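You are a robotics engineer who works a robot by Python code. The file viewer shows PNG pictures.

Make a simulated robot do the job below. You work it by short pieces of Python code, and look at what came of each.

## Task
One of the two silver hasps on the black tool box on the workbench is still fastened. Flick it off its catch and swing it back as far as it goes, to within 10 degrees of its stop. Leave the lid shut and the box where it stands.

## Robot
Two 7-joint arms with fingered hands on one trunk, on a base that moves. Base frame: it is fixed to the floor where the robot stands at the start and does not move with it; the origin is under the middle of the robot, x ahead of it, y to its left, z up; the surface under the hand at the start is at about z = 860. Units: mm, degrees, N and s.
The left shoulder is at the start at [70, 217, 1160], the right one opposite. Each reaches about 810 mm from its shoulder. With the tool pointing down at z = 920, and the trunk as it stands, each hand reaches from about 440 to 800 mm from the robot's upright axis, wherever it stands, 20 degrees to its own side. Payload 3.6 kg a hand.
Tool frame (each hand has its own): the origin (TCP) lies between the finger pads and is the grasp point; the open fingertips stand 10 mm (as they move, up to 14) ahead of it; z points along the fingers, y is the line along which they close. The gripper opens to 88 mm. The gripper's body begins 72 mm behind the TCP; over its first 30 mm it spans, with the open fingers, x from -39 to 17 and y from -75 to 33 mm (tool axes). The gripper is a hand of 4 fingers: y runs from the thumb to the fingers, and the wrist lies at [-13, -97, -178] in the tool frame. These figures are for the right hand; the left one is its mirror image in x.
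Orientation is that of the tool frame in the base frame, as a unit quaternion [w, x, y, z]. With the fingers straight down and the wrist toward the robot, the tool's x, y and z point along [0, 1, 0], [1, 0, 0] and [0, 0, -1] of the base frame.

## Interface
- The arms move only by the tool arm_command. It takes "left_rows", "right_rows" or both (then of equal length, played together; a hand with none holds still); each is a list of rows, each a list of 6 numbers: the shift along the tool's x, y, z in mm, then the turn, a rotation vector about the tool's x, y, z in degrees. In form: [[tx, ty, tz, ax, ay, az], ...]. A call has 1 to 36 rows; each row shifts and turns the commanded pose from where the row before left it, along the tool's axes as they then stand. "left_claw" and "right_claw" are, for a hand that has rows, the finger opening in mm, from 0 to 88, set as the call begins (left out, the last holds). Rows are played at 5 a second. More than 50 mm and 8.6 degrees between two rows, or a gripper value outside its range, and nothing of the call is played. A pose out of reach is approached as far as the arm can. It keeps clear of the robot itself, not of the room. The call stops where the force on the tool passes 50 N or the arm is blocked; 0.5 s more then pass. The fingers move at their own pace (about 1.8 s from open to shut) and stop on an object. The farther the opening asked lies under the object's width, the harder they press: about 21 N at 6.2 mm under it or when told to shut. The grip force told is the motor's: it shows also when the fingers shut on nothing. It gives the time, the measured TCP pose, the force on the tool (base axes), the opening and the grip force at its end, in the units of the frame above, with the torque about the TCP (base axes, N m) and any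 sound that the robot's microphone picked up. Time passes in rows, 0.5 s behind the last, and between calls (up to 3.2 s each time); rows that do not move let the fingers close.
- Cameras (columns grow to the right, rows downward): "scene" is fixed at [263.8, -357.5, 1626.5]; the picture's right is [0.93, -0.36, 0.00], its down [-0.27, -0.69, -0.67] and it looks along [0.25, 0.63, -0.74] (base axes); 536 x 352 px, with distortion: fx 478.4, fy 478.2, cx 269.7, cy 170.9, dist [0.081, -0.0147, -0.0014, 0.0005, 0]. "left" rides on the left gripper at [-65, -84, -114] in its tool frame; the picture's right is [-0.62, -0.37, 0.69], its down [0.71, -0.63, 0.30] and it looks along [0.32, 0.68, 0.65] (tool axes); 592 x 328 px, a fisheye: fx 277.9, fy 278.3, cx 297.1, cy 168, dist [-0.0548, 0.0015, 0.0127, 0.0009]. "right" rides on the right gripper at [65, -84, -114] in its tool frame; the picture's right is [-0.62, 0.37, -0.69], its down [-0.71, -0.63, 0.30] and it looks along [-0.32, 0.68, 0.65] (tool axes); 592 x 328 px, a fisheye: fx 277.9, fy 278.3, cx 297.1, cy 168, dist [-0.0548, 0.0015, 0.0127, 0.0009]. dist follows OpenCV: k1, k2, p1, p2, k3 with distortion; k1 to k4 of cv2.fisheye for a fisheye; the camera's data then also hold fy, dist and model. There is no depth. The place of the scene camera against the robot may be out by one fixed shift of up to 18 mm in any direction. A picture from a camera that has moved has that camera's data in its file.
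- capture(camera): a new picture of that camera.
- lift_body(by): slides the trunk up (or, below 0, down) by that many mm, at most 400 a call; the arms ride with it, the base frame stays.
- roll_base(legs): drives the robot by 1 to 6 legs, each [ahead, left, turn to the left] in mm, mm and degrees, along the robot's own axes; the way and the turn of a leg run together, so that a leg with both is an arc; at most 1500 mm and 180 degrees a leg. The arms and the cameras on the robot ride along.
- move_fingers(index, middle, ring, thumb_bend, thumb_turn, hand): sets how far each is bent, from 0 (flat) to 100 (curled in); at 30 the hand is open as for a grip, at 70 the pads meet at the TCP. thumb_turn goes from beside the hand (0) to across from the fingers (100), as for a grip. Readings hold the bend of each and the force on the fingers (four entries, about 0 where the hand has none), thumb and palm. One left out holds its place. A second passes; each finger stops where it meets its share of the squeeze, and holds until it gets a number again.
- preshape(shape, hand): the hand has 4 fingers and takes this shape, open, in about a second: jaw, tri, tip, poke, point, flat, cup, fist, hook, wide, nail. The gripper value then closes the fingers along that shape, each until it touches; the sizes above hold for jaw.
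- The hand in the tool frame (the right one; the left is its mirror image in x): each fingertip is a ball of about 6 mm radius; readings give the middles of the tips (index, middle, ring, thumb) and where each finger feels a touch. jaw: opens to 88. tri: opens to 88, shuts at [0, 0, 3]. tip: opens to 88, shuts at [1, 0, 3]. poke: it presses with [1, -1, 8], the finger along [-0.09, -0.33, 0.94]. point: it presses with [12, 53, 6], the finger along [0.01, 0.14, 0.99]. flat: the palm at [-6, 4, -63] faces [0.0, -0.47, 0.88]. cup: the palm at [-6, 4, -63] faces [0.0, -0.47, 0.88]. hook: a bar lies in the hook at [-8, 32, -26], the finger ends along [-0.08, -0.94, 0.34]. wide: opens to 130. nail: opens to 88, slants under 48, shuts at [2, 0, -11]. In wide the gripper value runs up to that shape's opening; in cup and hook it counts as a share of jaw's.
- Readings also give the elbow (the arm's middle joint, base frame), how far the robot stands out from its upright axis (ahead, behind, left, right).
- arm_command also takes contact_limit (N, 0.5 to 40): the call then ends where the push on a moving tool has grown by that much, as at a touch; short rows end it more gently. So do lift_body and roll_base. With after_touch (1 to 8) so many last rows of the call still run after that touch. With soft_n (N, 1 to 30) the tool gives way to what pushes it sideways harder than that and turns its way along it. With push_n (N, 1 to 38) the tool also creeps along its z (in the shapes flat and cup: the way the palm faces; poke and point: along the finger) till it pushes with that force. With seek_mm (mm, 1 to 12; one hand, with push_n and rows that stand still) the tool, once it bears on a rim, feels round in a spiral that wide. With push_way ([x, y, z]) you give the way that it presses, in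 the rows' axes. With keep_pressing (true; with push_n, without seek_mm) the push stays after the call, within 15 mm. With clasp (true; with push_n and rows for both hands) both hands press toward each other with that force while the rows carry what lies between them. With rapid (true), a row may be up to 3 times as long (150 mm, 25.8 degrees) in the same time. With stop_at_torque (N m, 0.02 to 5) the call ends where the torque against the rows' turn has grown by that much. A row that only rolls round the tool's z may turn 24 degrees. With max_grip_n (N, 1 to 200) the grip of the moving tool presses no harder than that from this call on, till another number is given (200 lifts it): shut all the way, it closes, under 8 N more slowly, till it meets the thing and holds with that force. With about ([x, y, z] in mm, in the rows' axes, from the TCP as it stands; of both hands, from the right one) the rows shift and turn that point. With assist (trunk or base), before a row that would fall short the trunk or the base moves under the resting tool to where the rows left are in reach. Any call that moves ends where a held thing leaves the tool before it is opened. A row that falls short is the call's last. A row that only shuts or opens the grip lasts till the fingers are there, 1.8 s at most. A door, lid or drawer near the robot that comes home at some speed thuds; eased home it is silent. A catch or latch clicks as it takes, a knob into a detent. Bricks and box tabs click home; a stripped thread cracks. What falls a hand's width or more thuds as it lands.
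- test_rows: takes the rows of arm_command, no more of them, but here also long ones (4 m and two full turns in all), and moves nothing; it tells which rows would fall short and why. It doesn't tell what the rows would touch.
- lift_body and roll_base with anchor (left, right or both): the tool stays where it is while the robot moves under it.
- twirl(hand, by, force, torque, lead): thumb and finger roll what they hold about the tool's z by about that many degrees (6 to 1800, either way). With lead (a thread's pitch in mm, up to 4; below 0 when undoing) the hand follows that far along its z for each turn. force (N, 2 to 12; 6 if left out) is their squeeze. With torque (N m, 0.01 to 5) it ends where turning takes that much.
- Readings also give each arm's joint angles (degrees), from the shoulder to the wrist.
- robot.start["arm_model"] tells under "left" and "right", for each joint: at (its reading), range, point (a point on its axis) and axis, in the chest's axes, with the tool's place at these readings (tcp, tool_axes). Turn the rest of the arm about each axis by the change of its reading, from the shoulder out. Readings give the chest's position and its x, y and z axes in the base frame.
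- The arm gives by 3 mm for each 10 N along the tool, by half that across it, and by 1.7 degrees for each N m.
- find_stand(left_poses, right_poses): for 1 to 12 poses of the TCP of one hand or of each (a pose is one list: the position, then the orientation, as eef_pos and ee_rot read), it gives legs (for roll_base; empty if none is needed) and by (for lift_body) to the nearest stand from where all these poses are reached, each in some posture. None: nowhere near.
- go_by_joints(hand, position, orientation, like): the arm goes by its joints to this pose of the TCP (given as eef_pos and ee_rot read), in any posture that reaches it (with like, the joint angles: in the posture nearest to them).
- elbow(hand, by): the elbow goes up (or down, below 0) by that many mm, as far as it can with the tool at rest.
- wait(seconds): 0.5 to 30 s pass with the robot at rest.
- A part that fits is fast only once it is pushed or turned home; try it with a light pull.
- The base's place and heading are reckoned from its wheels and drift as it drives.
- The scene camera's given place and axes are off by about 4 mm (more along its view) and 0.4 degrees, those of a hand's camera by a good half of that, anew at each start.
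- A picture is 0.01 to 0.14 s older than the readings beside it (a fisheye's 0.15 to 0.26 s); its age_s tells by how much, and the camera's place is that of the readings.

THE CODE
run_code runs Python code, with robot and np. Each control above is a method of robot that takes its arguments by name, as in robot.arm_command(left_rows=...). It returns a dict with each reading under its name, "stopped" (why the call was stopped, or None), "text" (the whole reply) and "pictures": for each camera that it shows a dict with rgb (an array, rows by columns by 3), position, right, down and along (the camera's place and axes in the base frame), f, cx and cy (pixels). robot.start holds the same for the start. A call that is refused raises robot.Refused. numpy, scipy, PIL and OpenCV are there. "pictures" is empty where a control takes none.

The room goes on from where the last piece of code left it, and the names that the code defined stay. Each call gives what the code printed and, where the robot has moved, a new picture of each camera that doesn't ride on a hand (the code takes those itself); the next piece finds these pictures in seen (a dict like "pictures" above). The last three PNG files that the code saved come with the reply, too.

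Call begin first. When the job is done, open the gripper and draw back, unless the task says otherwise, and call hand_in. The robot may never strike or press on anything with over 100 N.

Request:
begin()

```text
The code runs in /workdir/runs/start0.
time: 0.0
left_eef_pos: [543.6, 209.4, 1166.5]
left_ee_rot: [0.0, 0.707, 0.707, 0.0]
left_contact_force: [-0.1, -1.0, 0.1]
left_torque: [-0.03, 0.01, 0.0]
left_width: 87.7
left_finger_force: 0.1
left_shape: jaw
left_bend: [30.0, 30.0, 30.0, 30.0, 97.0]
left_finger forces: [0.1, 0.0, 0.0, 0.1, 0.0, 0.1]
left_fingertips: [[-4.6, 48.7, 1.4], [8.4, 49.6, 3.3], [23.5, 50.1, -0.1], [0.1, -50.1, 1.1]]
left_joint angles: [72.4, 41.6, -34.2, 103.6, 54.5, -108.2, 36.5]
left_elbow: [285.1, 388.8, 1116.0]
right_eef_pos: [525.5, -216.4, 1185.9]
right_ee_rot: [0.0, 0.707, 0.707, 0.0]
right_contact_force: [0.0, -0.2, -0.8]
right_torque: [0.02, 0.03, -0.02]
right_width: 87.7
right_finger_force: 0.0
right_shape: jaw
right_bend: [30.0, 30.0, 30.0, 30.0, 97.0]
right_finger forces: [0.0, 0.0, 0.0, 0.1, 0.0, 0.0]
right_fingertips: [[5.4, 49.3, 2.4], [-9.1, 49.4, 3.1], [-23.0, 50.2, 0.6], [0.5, -50.4, 0.3]]
right_joint angles: [83.1, 50.3, -45.3, 105.1, -114.0, 103.8, -138.9]
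right_elbow: [263.6, -418.5, 1159.4]
trunk travel left (down, up): [-650.0, 290.0]
robot x, y, heading: [-1.0, -3.6, 0.0]
stands out: [606.0, 315.0, 468.0, 496.0]
chest position: [0.0, -0.2, 1160.6]
chest axes: [[1.0, 0.0, 0.0001], [0.0, 1.0, 0.0], [-0.0001, 0.0, 1.0]]
at 0 s; pictures: scene
```

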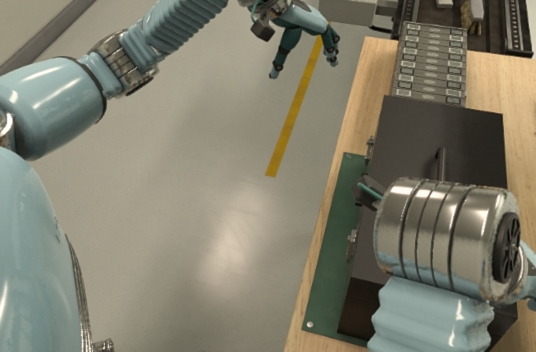

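```python
import numpy as np, cv2
from PIL import Image
print(robot.start.keys())
print(robot.start['arm_model'])
def save(p,name,s=2):
    im=Image.fromarray(p['rgb']); im=im.resize((im.width*s,im.height*s),Image.LANCZOS); im.save(name)
P={}
for c in ['scene','left','right']:
    r=robot.capture(camera=c)
    p=r['pictures'][c]; P[c]=p
    print({k:v for k,v in p.items() if k!='rgb'})
    save(p,c+'.png')
```

```text
dict_keys(['stopped', 'text', 'time', 'left_eef_pos', 'left_ee_rot', 'left_contact_force', 'left_torque', 'left_width', 'left_finger_force', 'left_shape', 'left_bend', 'left_finger forces', 'left_fingertips', 'left_joint angles', 'left_elbow', 'right_eef_pos', 'right_ee_rot', 'right_contact_force', 'right_torque', 'right_width', 'right_finger_force', 'right_shape', 'right_bend', 'right_finger forces', 'right_fingertips', 'right_joint angles', 'right_elbow', 'trunk travel left (down, up)', 'robot x, y, heading', 'stands out', 'chest position', 'chest axes', 'pictures', 'arm_model'])
{'left': {'at': [72.44, 41.6, -34.25, 103.58, 54.53, -108.24, 36.5], 'range': [[-66.0, 170.0], [-23.0, 147.0], [-147.0, 147.0], [2.0, 144.0], [-164.0, 164.0], [-115.0, 115.0], [-172.0, 172.0]], 'point': [[70.1, 149.1, 0.0], [70.1, 217.2, 0.0], [129.4, 272.4, -18.8], [285.3, 389.0, -42.9], [353.2, 346.5, 28.6], [445.7, 222.5, 184.3], [478.8, 222.6, 140.4]], 'axis': [[0.0, -1.0, 0.0], [0.3018, 0.0, 0.9534], [-0.7129, -0.664, 0.2257], [0.3534, -0.6181, -0.7022], [-0.4215, 0.5649, -0.7094], [-0.475, -0.8039, -0.3579], [-0.6018, 0.0, 0.7987]], 'slides': [False, False, False, False, False, False, False], 'tcp': [542.6, 210.0, 6.5], 'tool_axes': [[-0.0001, 1.0, 0.0], [1.0, 0.0001, -0.0001], [-0.0001, 0.0, -1.0]]}, 'right': {'at': [83.13, 50.28, -45.31, 105.05, -113.96, 103.8, -138.89],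 'range': [[-66.0, 170.0], [-23.0, 147.0], [-147.0, 147.0], [2.0, 144.0], [-164.0, 164.0], [-115.0, 115.0], [-172.0, 172.0]], 'point': [[70.1, -149.2, 0.0], [70.1, -217.2, 0.0], [122.8, -281.2, -6.4], [264.2, -417.2, -2.7], [332.4, -369.4, 65.1], [429.1, -229.3, 203.6], [462.2, -229.3, 159.6]], 'axis': [[0.0, -1.0, 0.0], [-0.1196, 0.0, -0.9928], [0.6345, -0.7692, -0.0764], [-0.452, -0.4494, 0.7705], [0.4408, 0.6385, 0.6309], [-0.5252, 0.7535, -0.3956], [0.6018, 0.0001, -0.7987]], 'slides': [False, False, False, False, False, False, False], 'tcp': [526.0, -216.7, 25.7], 'tool_axes': [[-0.0001, 1.0, 0.0001], [1.0, 0.0001, 0.0], [0.0, 0.0001, -1.0]]}}
{'position': array([ 263.8, -357.5, 1626.5]), 'right': array([ 0.9311, -0.3647,  0.    ]), 'down': array([-0.2696, -0.6883, -0.6734]), 'along': array([ 0.2456,  0.627 , -0.7393]), 'f': 478.4, 'cx': 269.7, 'cy': 170.9, 'fy': 478.2, 'dist': array([ 0.081 , -0.0147, -0.0014,  0.0005,  0.    ]), 'model': 'radial', 'age_s': 0.045}
{'position': array([ 459.2,  145.9, 1279.5]), 'right': array([-0.3675, -0.6214, -0.692 ]), 'down': array([-0.6311,  0.7132, -0.3052]), 'along': array([ 0.6831,  0.3246, -0.6542]), 'f': 277.9, 'cx': 297.1, 'cy': 168.0, 'fy': 278.3, 'dist': array([-0.0548,  0.0015,  0.0127,  0.0009]), 'model': 'fisheye', 'age_s': 0.225}
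{'position': array([ 443.2, -153.5, 1297.7]), 'right': array([ 0.3679, -0.62  ,  0.693 ]), 'down': array([-0.63  , -0.7144, -0.3046]), 'along': array([ 0.6839, -0.3245, -0.6534]), 'f': 277.9, 'cx': 297.1, 'cy': 168.0, 'fy': 278.3, 'dist': array([-0.0548,  0.0015,  0.0127,  0.0009]), 'model': 'fisheye', 'age_s': 0.181}
at 0 s; pictures: scene.png, left.png, right.png
```

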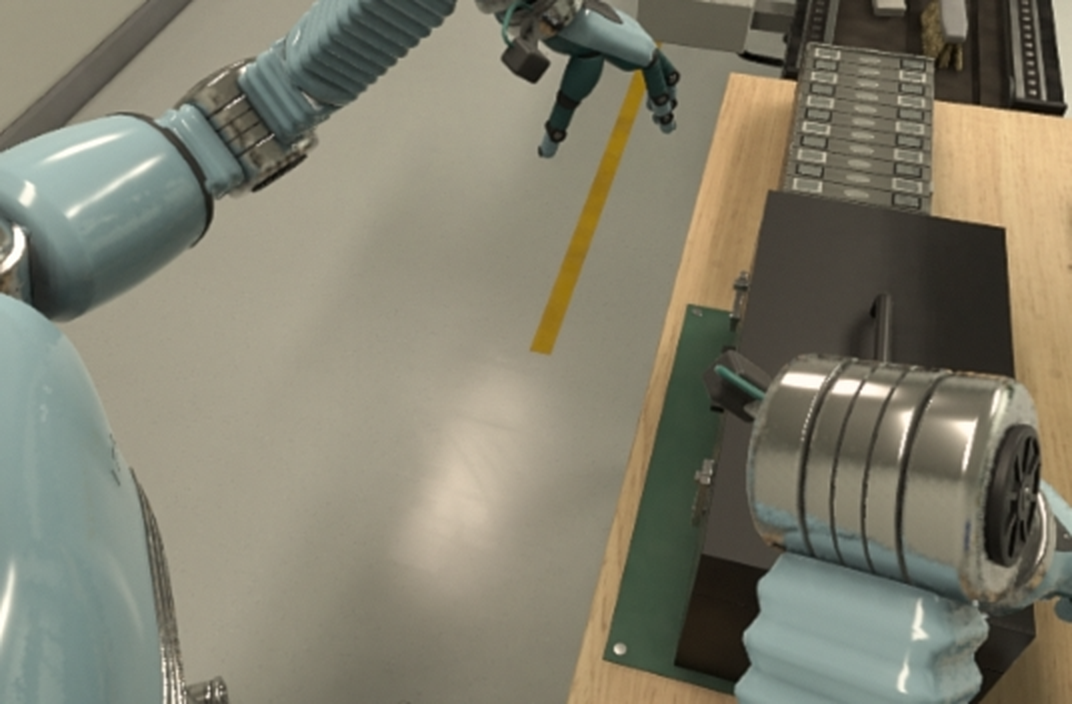

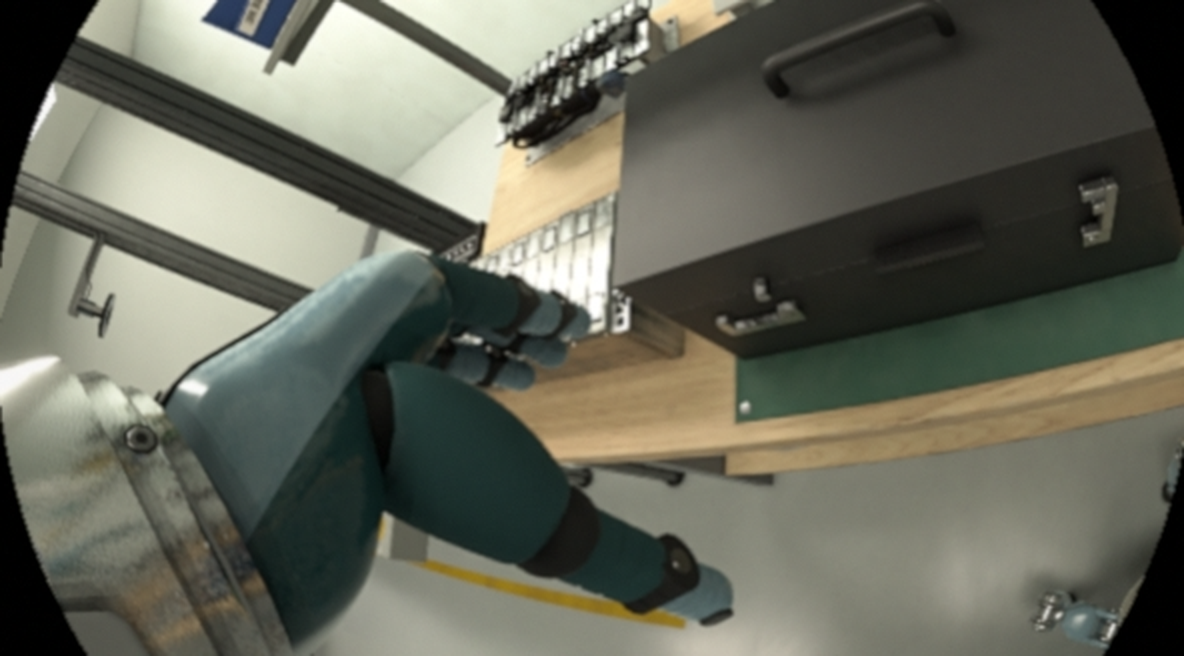

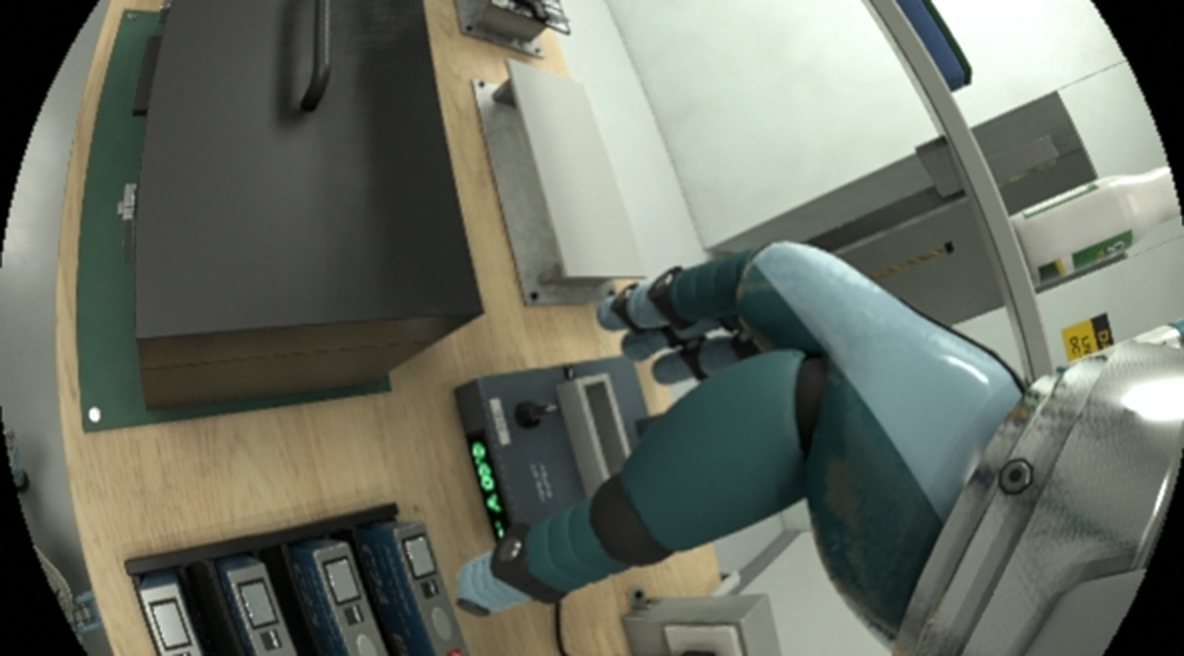

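```python
from scipy.spatial.transform import Rotation as R
def Kd(p):
    K=np.array([[p['f'],0,p['cx']],[0,p['fy'],p['cy']],[0,0,1.]])
    return K,np.array(p['dist'],float)
def Rc(p): return np.array([p['right'],p['down'],p['along']],float).T
def ray(p,u,v):
    K,d=Kd(p); pt=np.array([[[u,v]]],float)
    if p['model']=='fisheye':
        x=(u-p['cx'])/p['f']; y=(v-p['cy'])/p['fy']; rd=np.hypot(x,y); th=rd
        for _ in range(30):
            f=th*(1+d[0]*th**2+d[1]*th**4+d[2]*th**6+d[3]*th**8)-rd
            fp=1+3*d[0]*th**2+5*d[1]*th**4+7*d[2]*th**6+9*d[3]*th**8
            th-=f/fp
        w=np.array([x/rd*np.sin(th),y/rd*np.sin(th),np.cos(th)]) if rd>1e-9 else np.array([0,0,1.])
    else:
        q=cv2.undistortPoints(pt,K,d)[0,0]; w=np.array([q[0],q[1],1.])
    w=Rc(p)@w; return np.array(p['position'],float),w/np.linalg.norm(w)
def proj(p,X):
    X=np.atleast_2d(np.array(X,float)); c=(X-p['position'])@Rc(p); K,d=Kd(p)
    if p['model']=='fisheye':
        r=np.hypot(c[:,0],c[:,1]); th=np.arctan2(r,c[:,2]); td=th*(1+d[0]*th**2+d[1]*th**4+d[2]*th**6+d[3]*th**8)
        return np.stack([p['cx']+p['f']*td*c[:,0]/r,p['cy']+p['fy']*td*c[:,1]/r],1)
    return cv2.projectPoints(c,np.zeros(3),np.zeros(3),K,d)[0][:,0]
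def tri(*rays):
    A=np.zeros((3,3));b=np.zeros(3)
    for o,w in rays:
        M=np.eye(3)-np.outer(w,w);A+=M;b+=M@o
    X=np.linalg.solve(A,b)
    return X,[round(float(np.linalg.norm(np.cross(X-o,w))),1) for o,w in rays]
def onz(r,z):
    o,w=r; return o+w*(z-o[2])/w[2]
def crop(p,name,x0,y0,x1,y1,s=8,g=1.0):
    a=p['rgb'][y0:y1,x0:x1].astype(float)/255
    a=(a**g*255).astype(np.uint8)
    Image.fromarray(a).resize(((x1-x0)*s,(y1-y0)*s),Image.BICUBIC).save(name)
crop(P['left'],'a.png',340,120,420,185,12,0.7)
crop(P['left'],'b.png',510,70,590,135,12,0.7)
crop(P['scene'],'c.png',320,120,400,280,6,0.7)
# box corners
print('front-left top',tri(ray(P['left'],307,143.5),ray(P['scene'],384,95.5)))
print('back-left top',tri(ray(P['left'],313.5,38),ray(P['scene'],502.5,114)))
print('front-right top',tri(ray(P['right'],68.5,168.5),ray(P['scene'],350.5,277.5)))
print('front-right bottom',tri(ray(P['right'],73,204),ray(P['scene'],337.5,332)))
print('mat screw',tri(ray(P['right'],47,207),ray(P['scene'],310,324.5)))
print('mat screw',tri(ray(P['left'],372.5,203.5),ray(P['scene'],348.5,156),ray(P['right'],66,8)))
print('hasp',tri(ray(P['left'],549,96),ray(P['scene'],353,236),ray(P['right'],64,101)))
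```

```text
front-left top (array([ 727.02411342,  234.55585508, 1043.63821505]), [3.7, 3.7])
back-left top (array([ 897.95669151,  111.14591319, 1041.00610067]), [3.6, 3.6])
front-right top (array([ 489.61807543,  -85.38064277, 1040.61772966]), [0.4, 0.4])
front-right bottom (array([490.79110553, -83.35184922, 862.31303314]), [0.2, 0.2])
mat screw (array([454.47296233, -55.40743551, 861.25184923]), [0.4, 0.4])
mat screw (array([692.06072032, 259.99974024, 866.85800059]), [2.3, 3.7, 2.9])
hasp (array([ 536.79269541,   -8.99790447, 1007.55930466]), [3.7, 3.0, 1.9])
at 0 s; pictures: a.png, b.png, c.png
```

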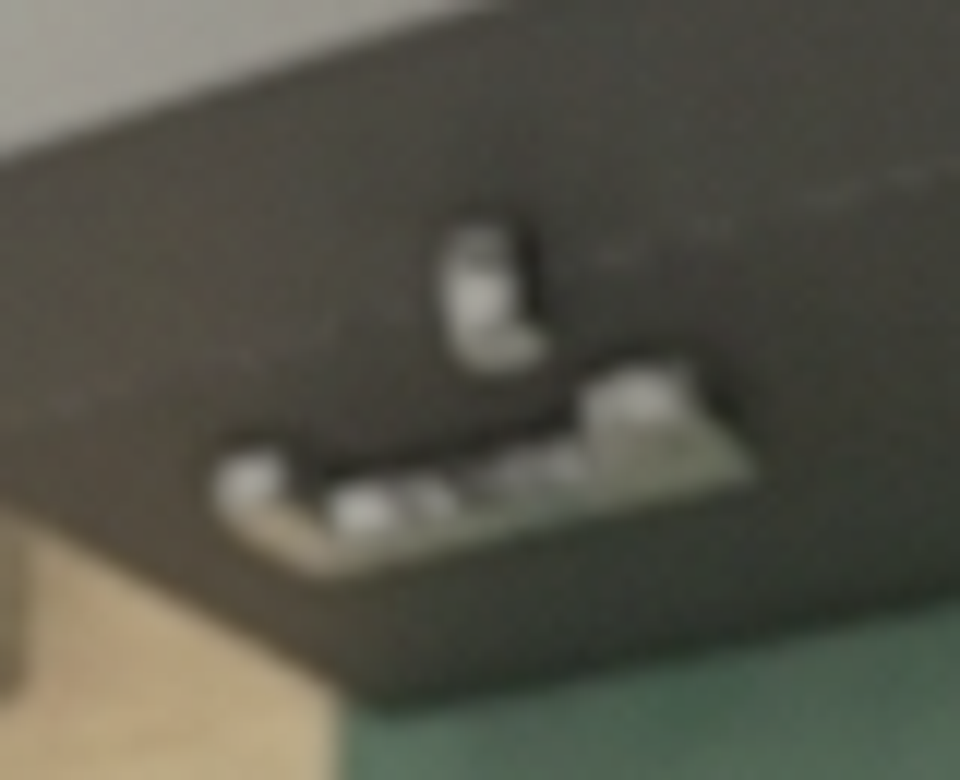

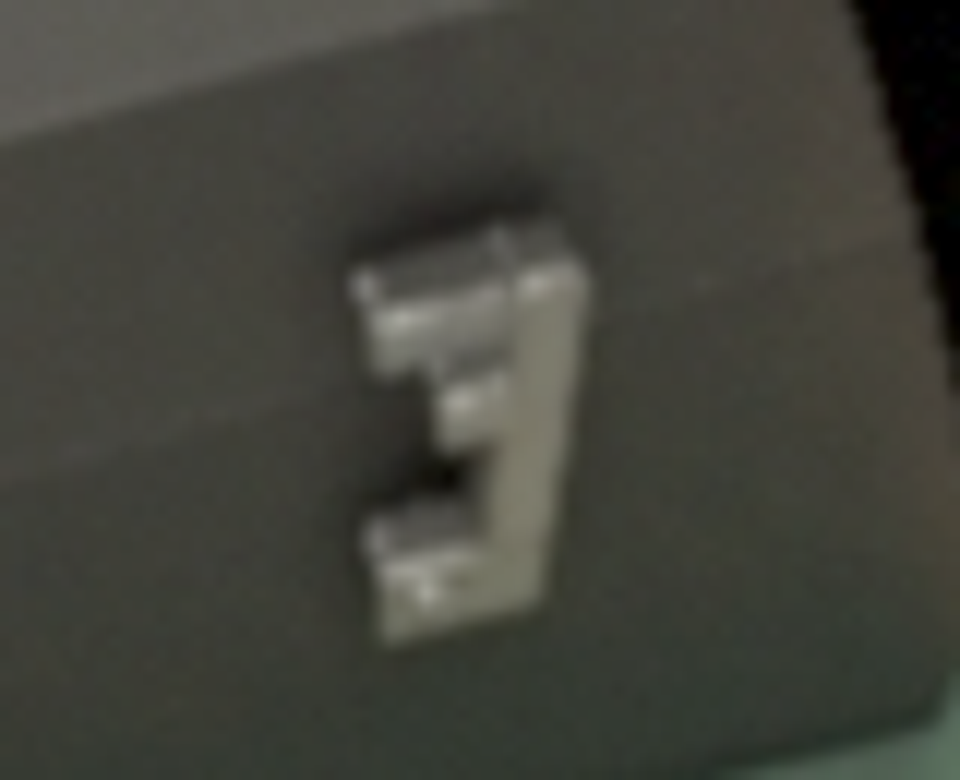

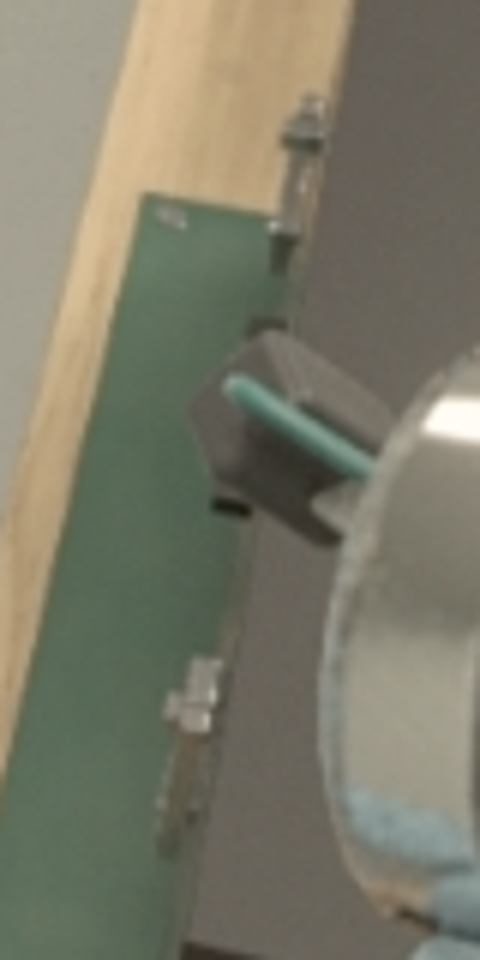

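```python
S=dict(robot.start)
def upd(r):
    S.update({k:v for k,v in r.items() if k not in('pictures',)}); return r
def q2R(q): return R.from_quat([q[1],q[2],q[3],q[0]]).as_matrix()
def R2q(M):
    q=R.from_matrix(M).as_quat(); return [float(q[3]),float(q[0]),float(q[1]),float(q[2])]
def pose(h): return np.array(S[h+'_eef_pos'],float),q2R(S[h+'_ee_rot'])
def rows_to(p0,R0,p1,R1,step=25,ang=6,n=None):
    rv=R.from_matrix(R0.T@R1).as_rotvec()
    if n is None: n=max(1,int(np.ceil(max(np.linalg.norm(p1-p0)/step,np.degrees(np.linalg.norm(rv))/ang))))
    rows=[];Rk=R0.copy()
    for i in range(n):
        rows.append([float(x) for x in list(Rk.T@(p1-p0)/n)+list(np.degrees(rv)/n)])
        Rk=Rk@R.from_rotvec(rv/n).as_matrix()
    return rows
def brief(r,h):
    print('stopped',r['stopped'],'| pos',r[h+'_eef_pos'],'F',r[h+'_contact_force'],'ff',r[h+'_finger forces'],'j',r[h+'_joint angles'],'elb',r[h+'_elbow'])
def goto(h,p1,R1=None,step=25,ang=6,**kw):
    p0,R0=pose(h)
    if R1 is None: R1=R0
    r=upd(robot.arm_command(**{h+'_rows':rows_to(p0,R0,np.array(p1,float),R1,step,ang)},**kw)); brief(r,h); return r
def test(h,p1,R1,**kw):
    p0,R0=pose(h)
    r=robot.test_rows(**{h+'_rows':rows_to(p0,R0,np.array(p1,float),R1,**kw)}); print(r['text'])
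er=np.array([-0.596,-0.803,0]); er/=np.linalg.norm(er); ez=np.array([0,0,1.]); en=np.cross(er,ez)
print(en)
def toolR(pitch,yaw=0,roll=0):
    f=R.from_rotvec(ez*np.radians(yaw)).apply(-en)
    z=f*np.cos(np.radians(pitch))-ez*np.sin(np.radians(pitch))
    y=f*np.sin(np.radians(pitch))+ez*np.cos(np.radians(pitch))
    M=np.array([np.cross(y,z),y,z]).T
    return M@R.from_rotvec([0,0,np.radians(roll)]).as_matrix()
r=upd(robot.preshape(shape='point',hand='left')); print(r['text'])
H0=np.array([537,-9,1000.])
for pitch in (15,25,35):
    Rt=toolR(pitch); tip=np.array([-12,53,6.])
    print(pitch); test('left',H0+en*70+ez*10-Rt@tip,Rt)
save(robot.capture(camera='left')['pictures']['left'],'left.png')
```

```text
[-0.80298996  0.59599255  0.        ]
time: 1.6
left_eef_pos: [543.6, 209.3, 1166.5]
left_ee_rot: [0.0, 0.707, 0.707, 0.0]
left_contact_force: [0.1, 0.5, 0.3]
left_torque: [0.01, 0.0, 0.0]
left_width: 0.2
left_finger_force: 0.1
left_shape: point
left_bend: [27.0, 98.0, 95.0, 100.0, 61.0]
left_finger forces: [0.0, 0.0, 0.1, 0.0, 0.1, 0.1]
left_fingertips: [[-11.9, 55.5, -0.9], [7.6, -6.6, -45.3], [21.2, -9.0, -46.3], [-15.3, 27.6, -22.6]]
left_joint angles: [72.4, 41.6, -34.2, 103.6, 54.5, -108.2, 36.5]
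left_elbow: [285.1, 388.8, 1116.0]
right_eef_pos: [525.6, -216.4, 1185.9]
right_ee_rot: [0.0, 0.707, 0.707, 0.0]
right_contact_force: [-0.5, -0.4, -0.4]
right_torque: [0.0, 0.0, 0.04]
right_width: 87.7
right_finger_force: 0.1
right_shape: jaw
right_bend: [30.0, 30.0, 30.0, 30.0, 97.0]
right_finger forces: [0.0, 0.1, 0.0, 0.1, 0.1, 0.0]
right_fingertips: [[5.4, 49.3, 2.4], [-9.1, 49.4, 3.1], [-23.0, 50.2, 0.6], [0.5, -50.4, 0.3]]
right_joint angles: [83.1, 50.3, -45.3, 105.0, -114.0, 103.8, -138.9]
right_elbow: [263.6, -418.5, 1159.4]
trunk travel left (down, up): [-650.0, 290.0]
robot x, y, heading: [-1.0, -3.6, 0.0]
stands out: [605.0, 315.0, 468.0, 496.0]
chest position: [0.1, -0.2, 1160.6]
chest axes: [[1.0, 0.0, 0.0], [0.0, 1.0, 0.0], [0.0, 0.0, 1.0]]
15
every row is in reach
left fingertips at the last pose, as now bent (base frame): [[475.0, 37.0, 1014.0], [439.0, 88.0, 967.0], [446.0, 101.0, 964.0], [450.0, 51.0, 994.0]]
25
every row is in reach
left fingertips at the last pose, as now bent (base frame): [[475.0, 37.0, 1015.0], [434.0, 93.0, 978.0], [440.0, 105.0, 976.0], [448.0, 53.0, 1000.0]]
35
every row is in reach
left fingertips at the last pose, as now bent (base frame): [[476.0, 36.0, 1016.0], [430.0, 95.0, 992.0], [437.0, 108.0, 990.0], [447.0, 54.0, 1006.0]]
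at 2 s; pictures: scene, left.png
```

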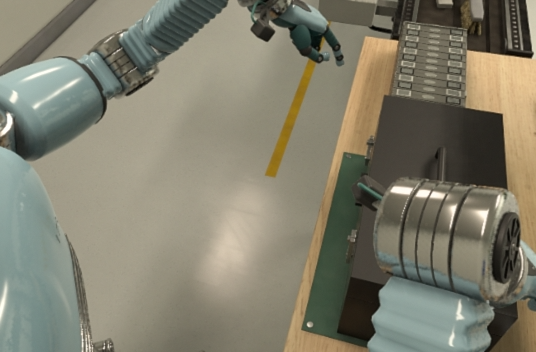

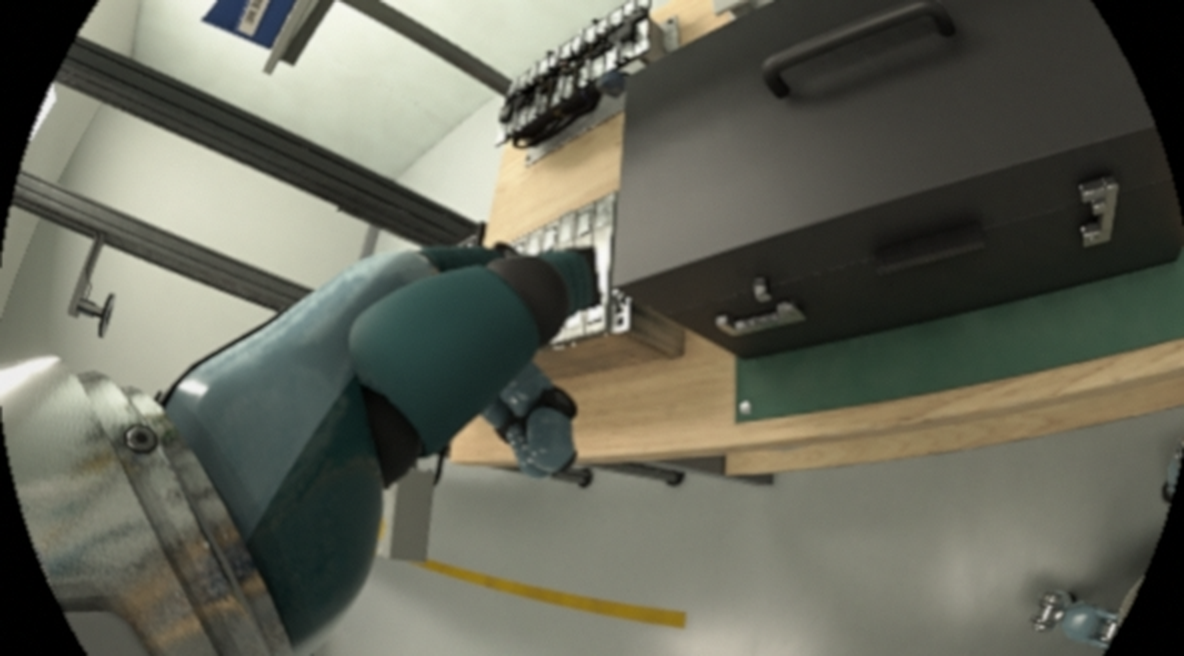

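```python
def cap(c): return robot.capture(camera=c)['pictures'][c]
ims=[]
r=upd(robot.preshape(shape='poke',hand='left')); print(r['left_bend'],r['left_fingertips']); robot.wait(seconds=0.5); ims.append(cap('left')['rgb'])
r=upd(robot.preshape(shape='point',hand='left'))
for tb,tt in ((100,0),(50,0),(0,60)):
    r=upd(robot.move_fingers(hand='left',thumb_bend=tb,thumb_turn=tt)); r=upd(robot.wait(seconds=0.7)); print(r['left_bend'],r['left_fingertips']); ims.append(cap('left')['rgb'])
Image.fromarray(np.vstack([np.hstack(ims[:2]),np.hstack(ims[2:])])).save('a.png')
```

```text
[71.0, 89.0, 92.0, 100.0, 93.0] [[-1.9, 2.2, 3.2], [7.1, -2.7, -35.3], [21.3, -6.3, -41.6], [-10.1, 2.0, -31.8]]
[29.0, 100.0, 100.0, 100.0, 82.0] [[-11.0, 49.5, 1.9], [7.5, -6.4, -48.3], [20.9, -8.2, -52.5], [-20.5, 29.8, -27.8]]
[29.0, 100.0, 100.0, 33.0, 56.0] [[-10.6, 48.9, 2.7], [7.5, -6.4, -48.3], [20.9, -8.2, -52.5], [-57.3, -27.7, -14.7]]
[29.0, 100.0, 100.0, 3.0, 62.0] [[-11.0, 50.4, 1.6], [7.5, -6.4, -48.3], [20.9, -8.2, -52.5], [-50.5, -63.8, -20.2]]
at 11 s; pictures: scene, a.png
```

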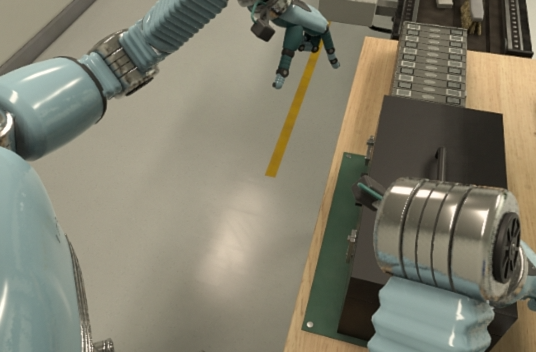

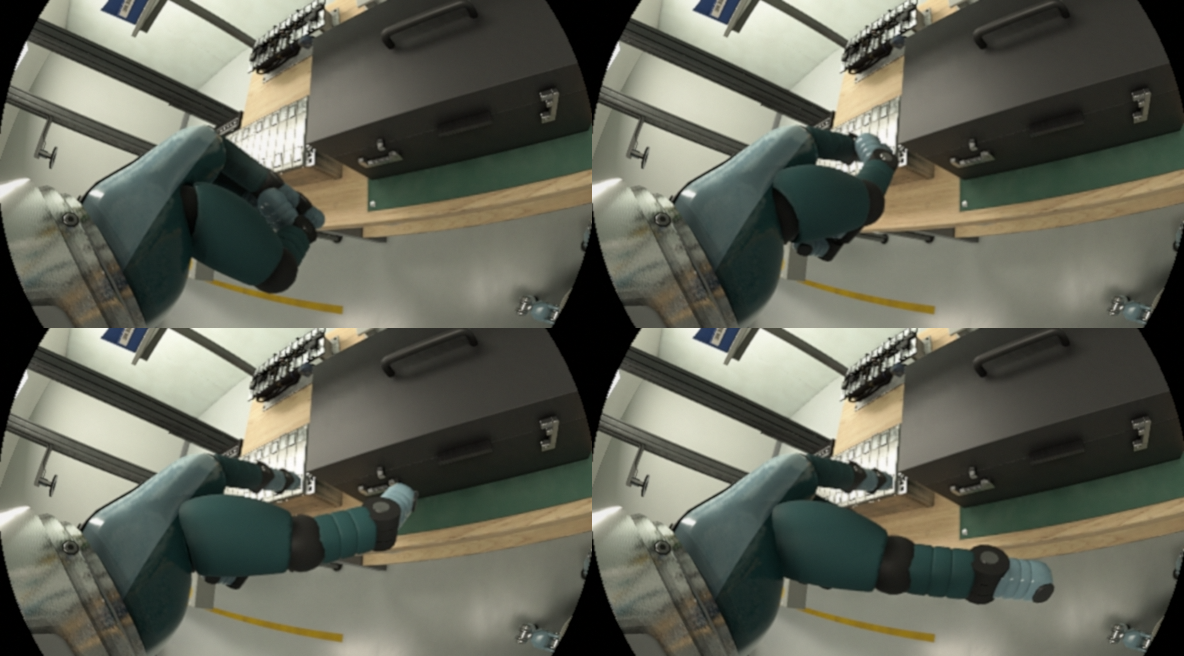

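```python
r=upd(robot.move_fingers(hand='left',thumb_bend=25,thumb_turn=60)); r=upd(robot.wait(seconds=0.7)); print(r['left_bend'],r['left_fingertips'])
def tipl(): return np.array(S['left_fingertips'][0],float)
def tipw():
    p,M=pose('left'); return p+M@tipl()
Rt=toolR(25)
r=goto('left',H0+en*85+ez*60-er*30-Rt@tipl(),Rt,step=20,ang=5)
upd(robot.wait(seconds=0.5))
V1=cap('left'); save(V1,'left.png'); print(tipw())
```

```text
[29.0, 100.0, 100.0, 25.0, 61.0] [[-11.0, 50.4, 1.6], [7.5, -6.4, -48.3], [20.9, -8.2, -52.5], [-50.2, -52.8, -12.4]]
stopped None | pos [472.8, 88.6, 1015.8] F [-0.6, 0.1, 0.1] ff [0.0, 0.0, 0.0, 0.0, 0.0, 0.0] j [-11.9, 43.3, -13.9, 133.9, -9.2, -2.2, 46.7] elb [54.1, 402.1, 951.4]
[ 483.59222728   66.03995693 1059.56605311]
at 17 s; pictures: scene, left.png
```

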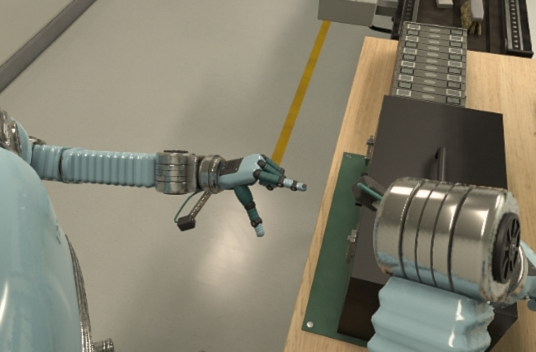

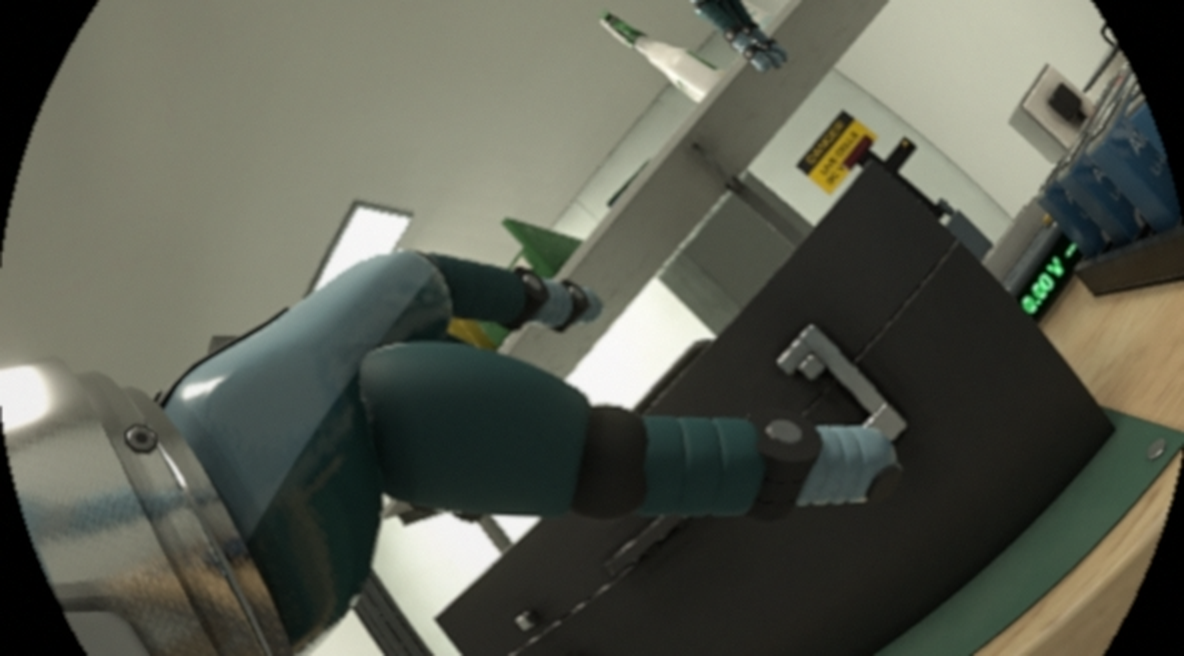

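```python
r=goto('left',H0+en*55+ez*15-er*30-Rt@tipl(),Rt,step=15,ang=5)
upd(robot.wait(seconds=0.5))
V2=cap('left'); save(V2,'v2.png'); print(tipw())
r=goto('left',H0+en*55+ez*15-er*100-Rt@tipl(),Rt,step=15,ang=5)
upd(robot.wait(seconds=0.5))
V3=cap('left'); save(V3,'v3.png'); print(tipw())
```

```text
stopped None | pos [501.3, 69.5, 968.5] F [-0.2, -0.1, 0.1] ff [0.0, 0.1, 0.0, 0.1, 0.0, 0.1] j [-6.1, 35.6, -21.1, 122.4, -11.8, 2.7, 43.1] elb [74.4, 367.7, 925.3]
[ 512.32962116   47.57820211 1012.57791775]
stopped None | pos [541.4, 127.1, 974.0] F [-0.9, 0.0, 0.2] ff [0.0, 0.0, 0.1, 0.0, 0.1, 0.0] j [-0.2, 43.8, -18.4, 114.4, -6.4, 9.8, 48.9] elb [96.9, 401.3, 951.9]
[ 551.98850503  104.52118109 1017.73507084]
at 21 s; pictures: scene, v2.png, v3.png
```

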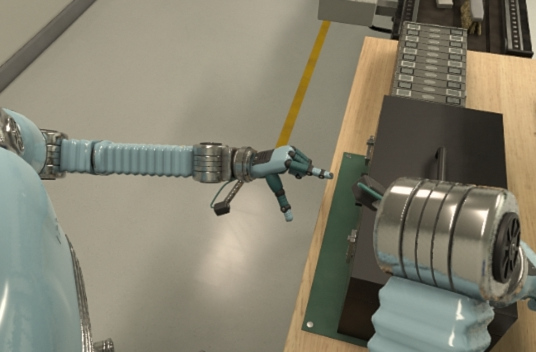

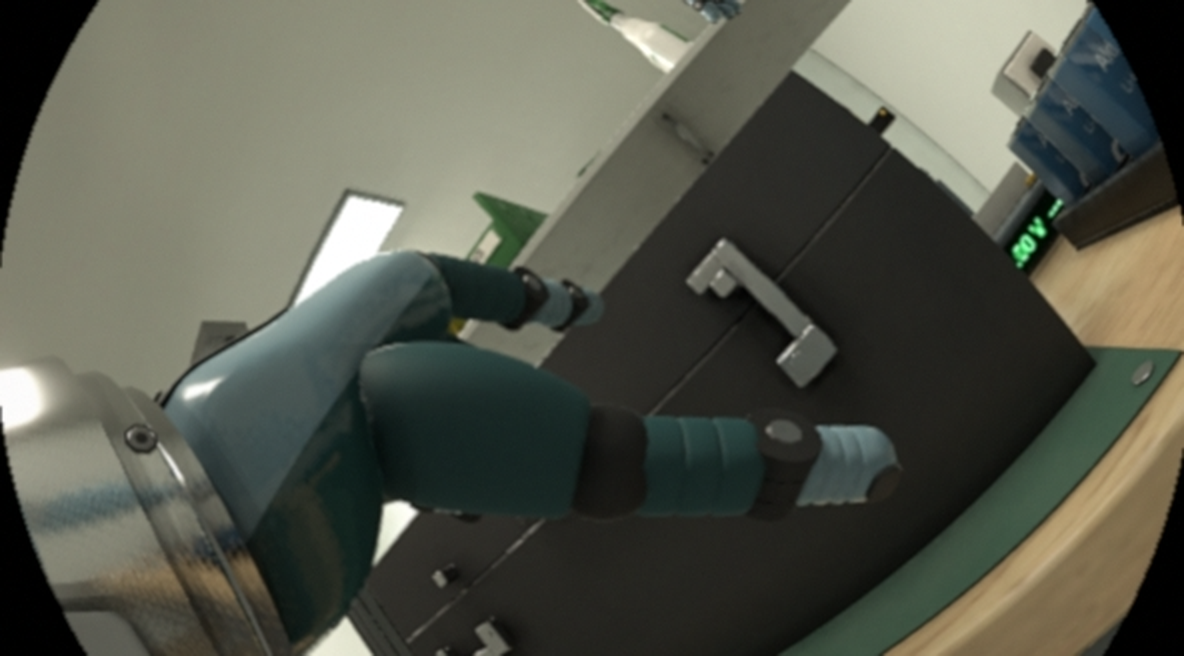

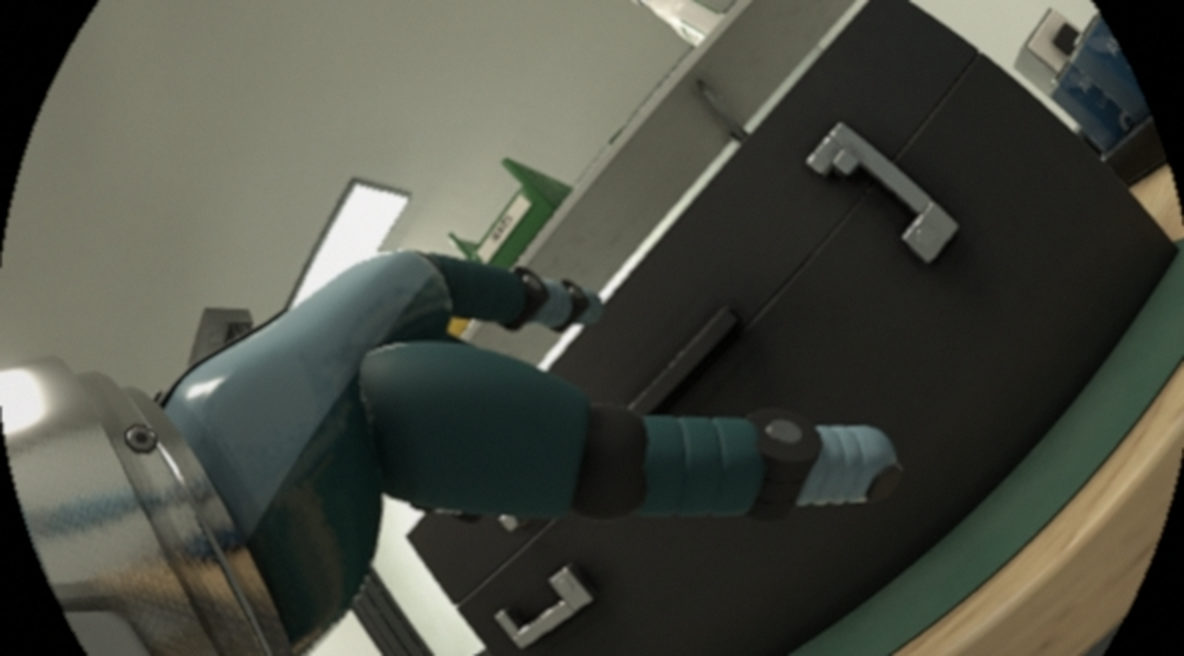

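```python
O=np.array([537,-9,0.])
def B(X): X=np.array(X)-O; return np.round([X@er,X@en,X[2]],1)
def W(a,n,z): return O+er*a+en*n+ez*z
def T(*a):
    X,e=tri(*[ray(p,u/2-0.25,v/2-0.25) for p,u,v in a]); return B(X),e
L0=P['left']
print('hook top right',T((V1,812,324),(V2,723,238),(V3,840,122),(L0,1117,184)))
print('hook top left',T((V1,779,360),(V2,686,281),(V3,809,159),(L0,1083,193)))
print('foot bottom right',T((V1,906,427),(V2,836,349),(V3,958,227),(L0,1111,240)))
print('foot bottom left',T((V2,800,387),(V3,930,262),(L0,1084,247)))
print('seam right',T((V1,957,239),(V2,889,146),(V3,979,52)))
print('top right',T((V1,868,155),(V2,792,70)))
print('bottom right',T((V1,1114,427),(V2,1096,363),(V3,1180,249),(L0,1180,258)))
print('top left',T((V1,437,619),(V3,408,538),(L0,614,287)))
print('seam left',T((V2,408,643),(V3,457,605)))
def rect(p,n,a0,a1,z0,z1,s=6,g=0.7,grid=10):
    A,Z=np.meshgrid(np.arange(a0,a1,1/s),np.arange(z1,z0,-1/s))
    X=O+A.reshape(-1,1)*er+n*en+Z.reshape(-1,1)*ez
    uv=proj(p,X).astype(np.float32).reshape(A.shape+(2,))
    im=cv2.remap(p['rgb'],uv[...,0],uv[...,1],cv2.INTER_CUBIC)
    im=((im/255.)**g*255).astype(np.uint8)
    if grid:
        for a in range(int(np.ceil(a0/grid))*grid,int(a1),grid):
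            x=int((a-a0)*s); im[::6,x]=(255,255,0); cv2.putText(im,str(a),(x+1,10),0,0.33,(255,255,0))
        for z in range(int(np.ceil(z0/grid))*grid+0,int(z1),grid):
            y=min(int((z1-z)*s),im.shape[0]-1); im[y,::6]=(255,255,0); cv2.putText(im,str(z),(0,y-2),0,0.33,(255,255,0))
    return im
Image.fromarray(np.hstack([rect(v,5,-40,40,940,1030) for v in (V1,V2,V3)])).save('a.png')
Image.fromarray(rect(V3,5,-320,-200,930,1030)).save('b.png')
```

```text
hook top right (array([  13.6,    3.3, 1009.5]), [0.5, 0.5, 0.3, 0.3])
hook top left (array([  -8.5,    3.2, 1009.2]), [0.3, 1.1, 1.1, 0.4])
foot bottom right (array([ 13.7,   4.1, 947. ]), [1.4, 0.8, 0.5, 1.5])
foot bottom left (array([ -5.6,   3.9, 947.1]), [0.8, 0.7, 0.3])
seam right (array([ 90. ,  -4.7, 984.7]), [0.4, 0.7, 0.4])
top right (array([  94.5,  -16.7, 1044. ]), [0.2, 0.2])
bottom right (array([ 92.7,  -7. , 860.8]), [1.6, 0.9, 0.8, 2.5])
top left (array([-310.8,   -9.1, 1037.2]), [0.2, 0.3, 0.2])
seam left (array([-295.9,    2.3,  981.8]), [1.0, 1.0])
at 21 s; pictures: a.png, b.png
```

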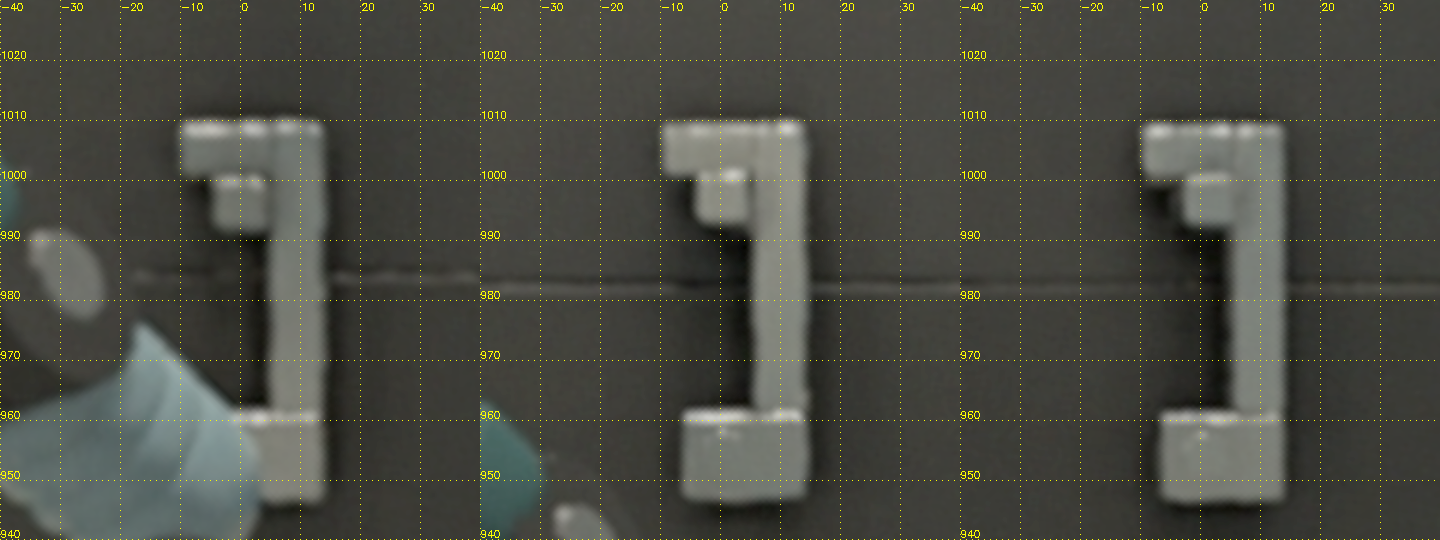

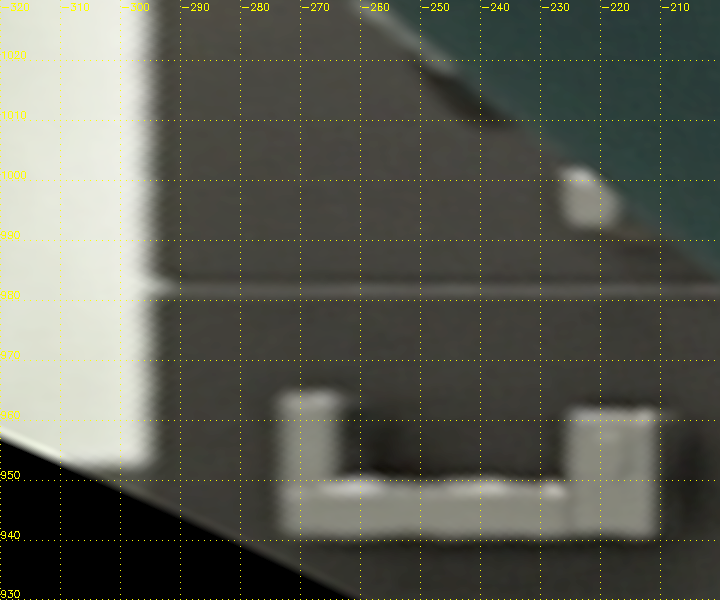

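```python
r=upd(robot.preshape(shape='poke',hand='left')); r=upd(robot.wait(seconds=1.0)); print(r['left_bend'],r['left_fingertips'])
r=upd(robot.move_fingers(hand='left',index=32)); r=upd(robot.wait(seconds=1.0)); print(r['left_bend'],r['left_fingertips'],r['left_finger forces'])
p,M=pose('left')
for t in r['left_fingertips']: print(B(p+M@np.array(t)))
save(cap('left'),'left.png')
```

```text
[71.0, 92.0, 95.0, 100.0, 100.0] [[-2.2, 0.4, 2.8], [8.1, -2.8, -39.1], [20.5, -5.6, -45.7], [-4.9, -2.9, -33.2]]
[34.0, 92.0, 95.0, 100.0, 100.0] [[-5.2, 44.3, 3.4], [8.1, -2.8, -39.1], [20.5, -5.6, -45.7], [-4.9, -2.9, -33.2]] [0.0, 0.1, 0.0, 0.0, 0.0, 0.1]
[-106.1   56.5 1012.5]
[-119.7  114.8  987.6]
[-132.1  121.9  987.8]
[-106.6  109.6  985.1]
at 25 s; pictures: scene, left.png
```

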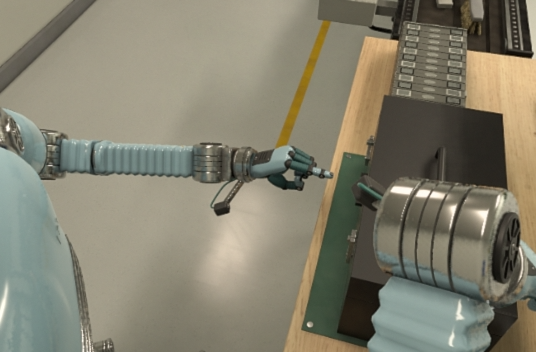

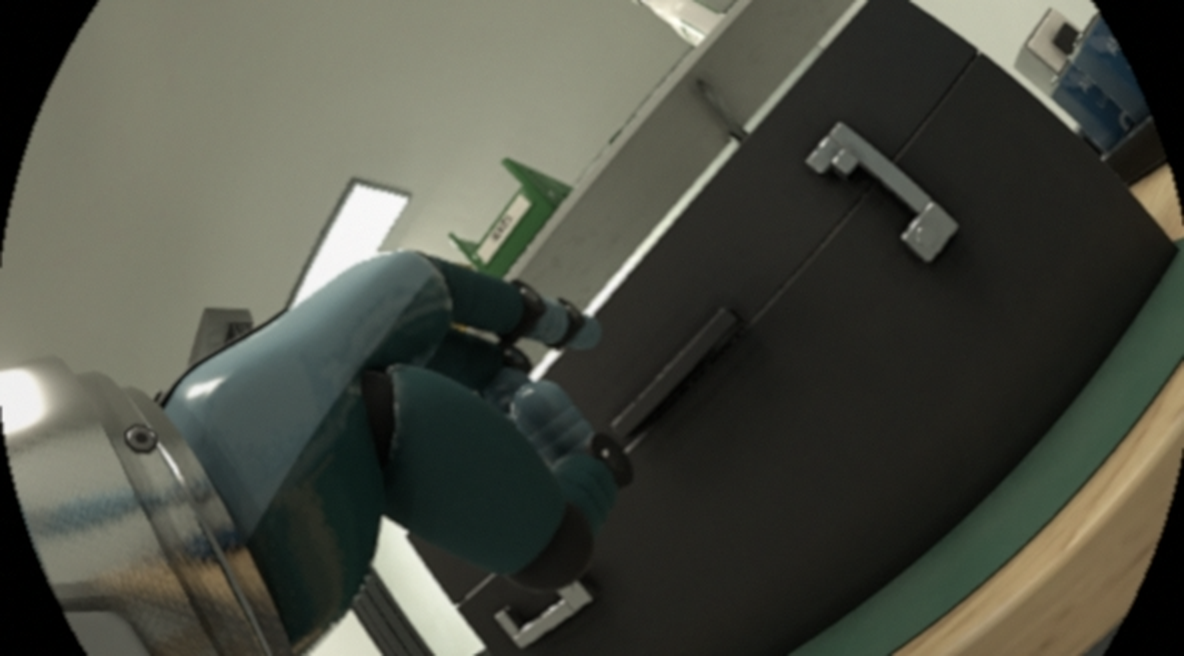

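```python
r=upd(robot.move_fingers(hand='left',index=28)); r=upd(robot.wait(seconds=1.0)); print(r['left_bend'],r['left_fingertips'])
TIP=tipl().copy()
def tipto(a,n,z,step=10,**kw):
    r=goto('left',W(a,n,z)-Rt@TIP,Rt,step=step,**kw); 
    F=np.array(r['left_contact_force']); print('  tip',B(tipw()),'F(a,n,z)',np.round([F@er,F@en,F[2]],1),r['left_fingertips'][0]); return r
tipto(-10,50,978,15)
r=tipto(-10,20,978,8)
upd(robot.wait(seconds=0.5))
V4=cap('left'); crop(V4,'a.png',230,90,390,230,6,0.7); print(proj(V4,tipw()))
print(r['text'])
```

```text
[29.0, 92.0, 95.0, 100.0, 100.0] [[-4.7, 51.0, 1.8], [8.1, -2.8, -39.1], [20.5, -5.6, -45.7], [-4.9, -2.9, -33.2]]
stopped None | pos [486.6, 44.0, 931.8] F [-0.5, 0.9, -0.7] ff [0.1, 0.0, 0.0, 0.0, 0.0, 0.0] j [-9.9, 28.5, -23.2, 118.9, -14.3, 6.6, 36.7] elb [52.2, 340.2, 913.1]
  tip [ -8.1  48.9 977.3] F(a,n,z) [-0.4  0.9 -0.7] [-4.7, 51.0, 1.8]
stopped None | pos [512.1, 28.7, 933.7] F [-0.7, 0.0, 0.1] ff [0.1, 0.0, 0.0, 0.0, 0.0, 0.1] j [-3.3, 26.4, -26.5, 114.0, -14.4, 5.2, 36.7] elb [81.1, 328.9, 900.7]
  tip [-10.5  19.3 979.1] F(a,n,z) [0.4 0.6 0.1] [-4.7, 51.0, 1.8]
[[286.01309601 153.71135293]]
time: 30.5
left_eef_pos: [512.1, 28.7, 933.7]
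left_ee_rot: [0.479, 0.754, 0.378, 0.243]
left_contact_force: [-0.7, 0.0, 0.1]
left_torque: [0.02, -0.02, -0.02]
left_width: 49.8
left_finger_force: 0.0
left_shape: fingers
left_bend: [29.0, 92.0, 95.0, 100.0, 100.0]
left_finger forces: [0.1, 0.0, 0.0, 0.0, 0.0, 0.1]
left_fingertips: [[-4.7, 51.0, 1.8], [8.1, -2.8, -39.1], [20.5, -5.6, -45.7], [-4.9, -2.9, -33.2]]
left_joint angles: [-3.3, 26.4, -26.5, 114.0, -14.4, 5.2, 36.7]
left_elbow: [81.1, 328.9, 900.7]
right_eef_pos: [525.9, -216.7, 1185.7]
right_ee_rot: [0.0, 0.707, 0.707, 0.0]
right_contact_force: [-0.3, -0.2, -0.4]
right_torque: [0.01, 0.0, 0.0]
right_width: 87.7
right_finger_force: 0.1
right_shape: jaw
right_bend: [30.0, 30.0, 30.0, 30.0, 97.0]
right_finger forces: [0.0, 0.1, 0.0, 0.1, 0.0, 0.0]
right_fingertips: [[5.4, 49.3, 2.4], [-9.1, 49.4, 3.1], [-23.0, 50.2, 0.6], [0.5, -50.4, 0.3]]
right_joint angles: [83.4, 50.1, -45.3, 104.9, -113.9, 104.0, -139.0]
right_elbow: [263.3, -418.3, 1154.9]
left joints allow a turn about the tool's z of: [280.0, -40.0]
trunk travel left (down, up): [-650.0, 290.0]
robot x, y, heading: [-1.0, -3.6, 0.0]
stands out: [590.0, 315.0, 401.0, 496.0]
chest position: [0.4, -1.3, 1158.2]
chest axes: [[1.0, 0.0001, -0.0004], [-0.0001, 1.0, 0.0003], [0.0004, -0.0003, 1.0]]
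at 31 s; pictures: scene, a.png
```

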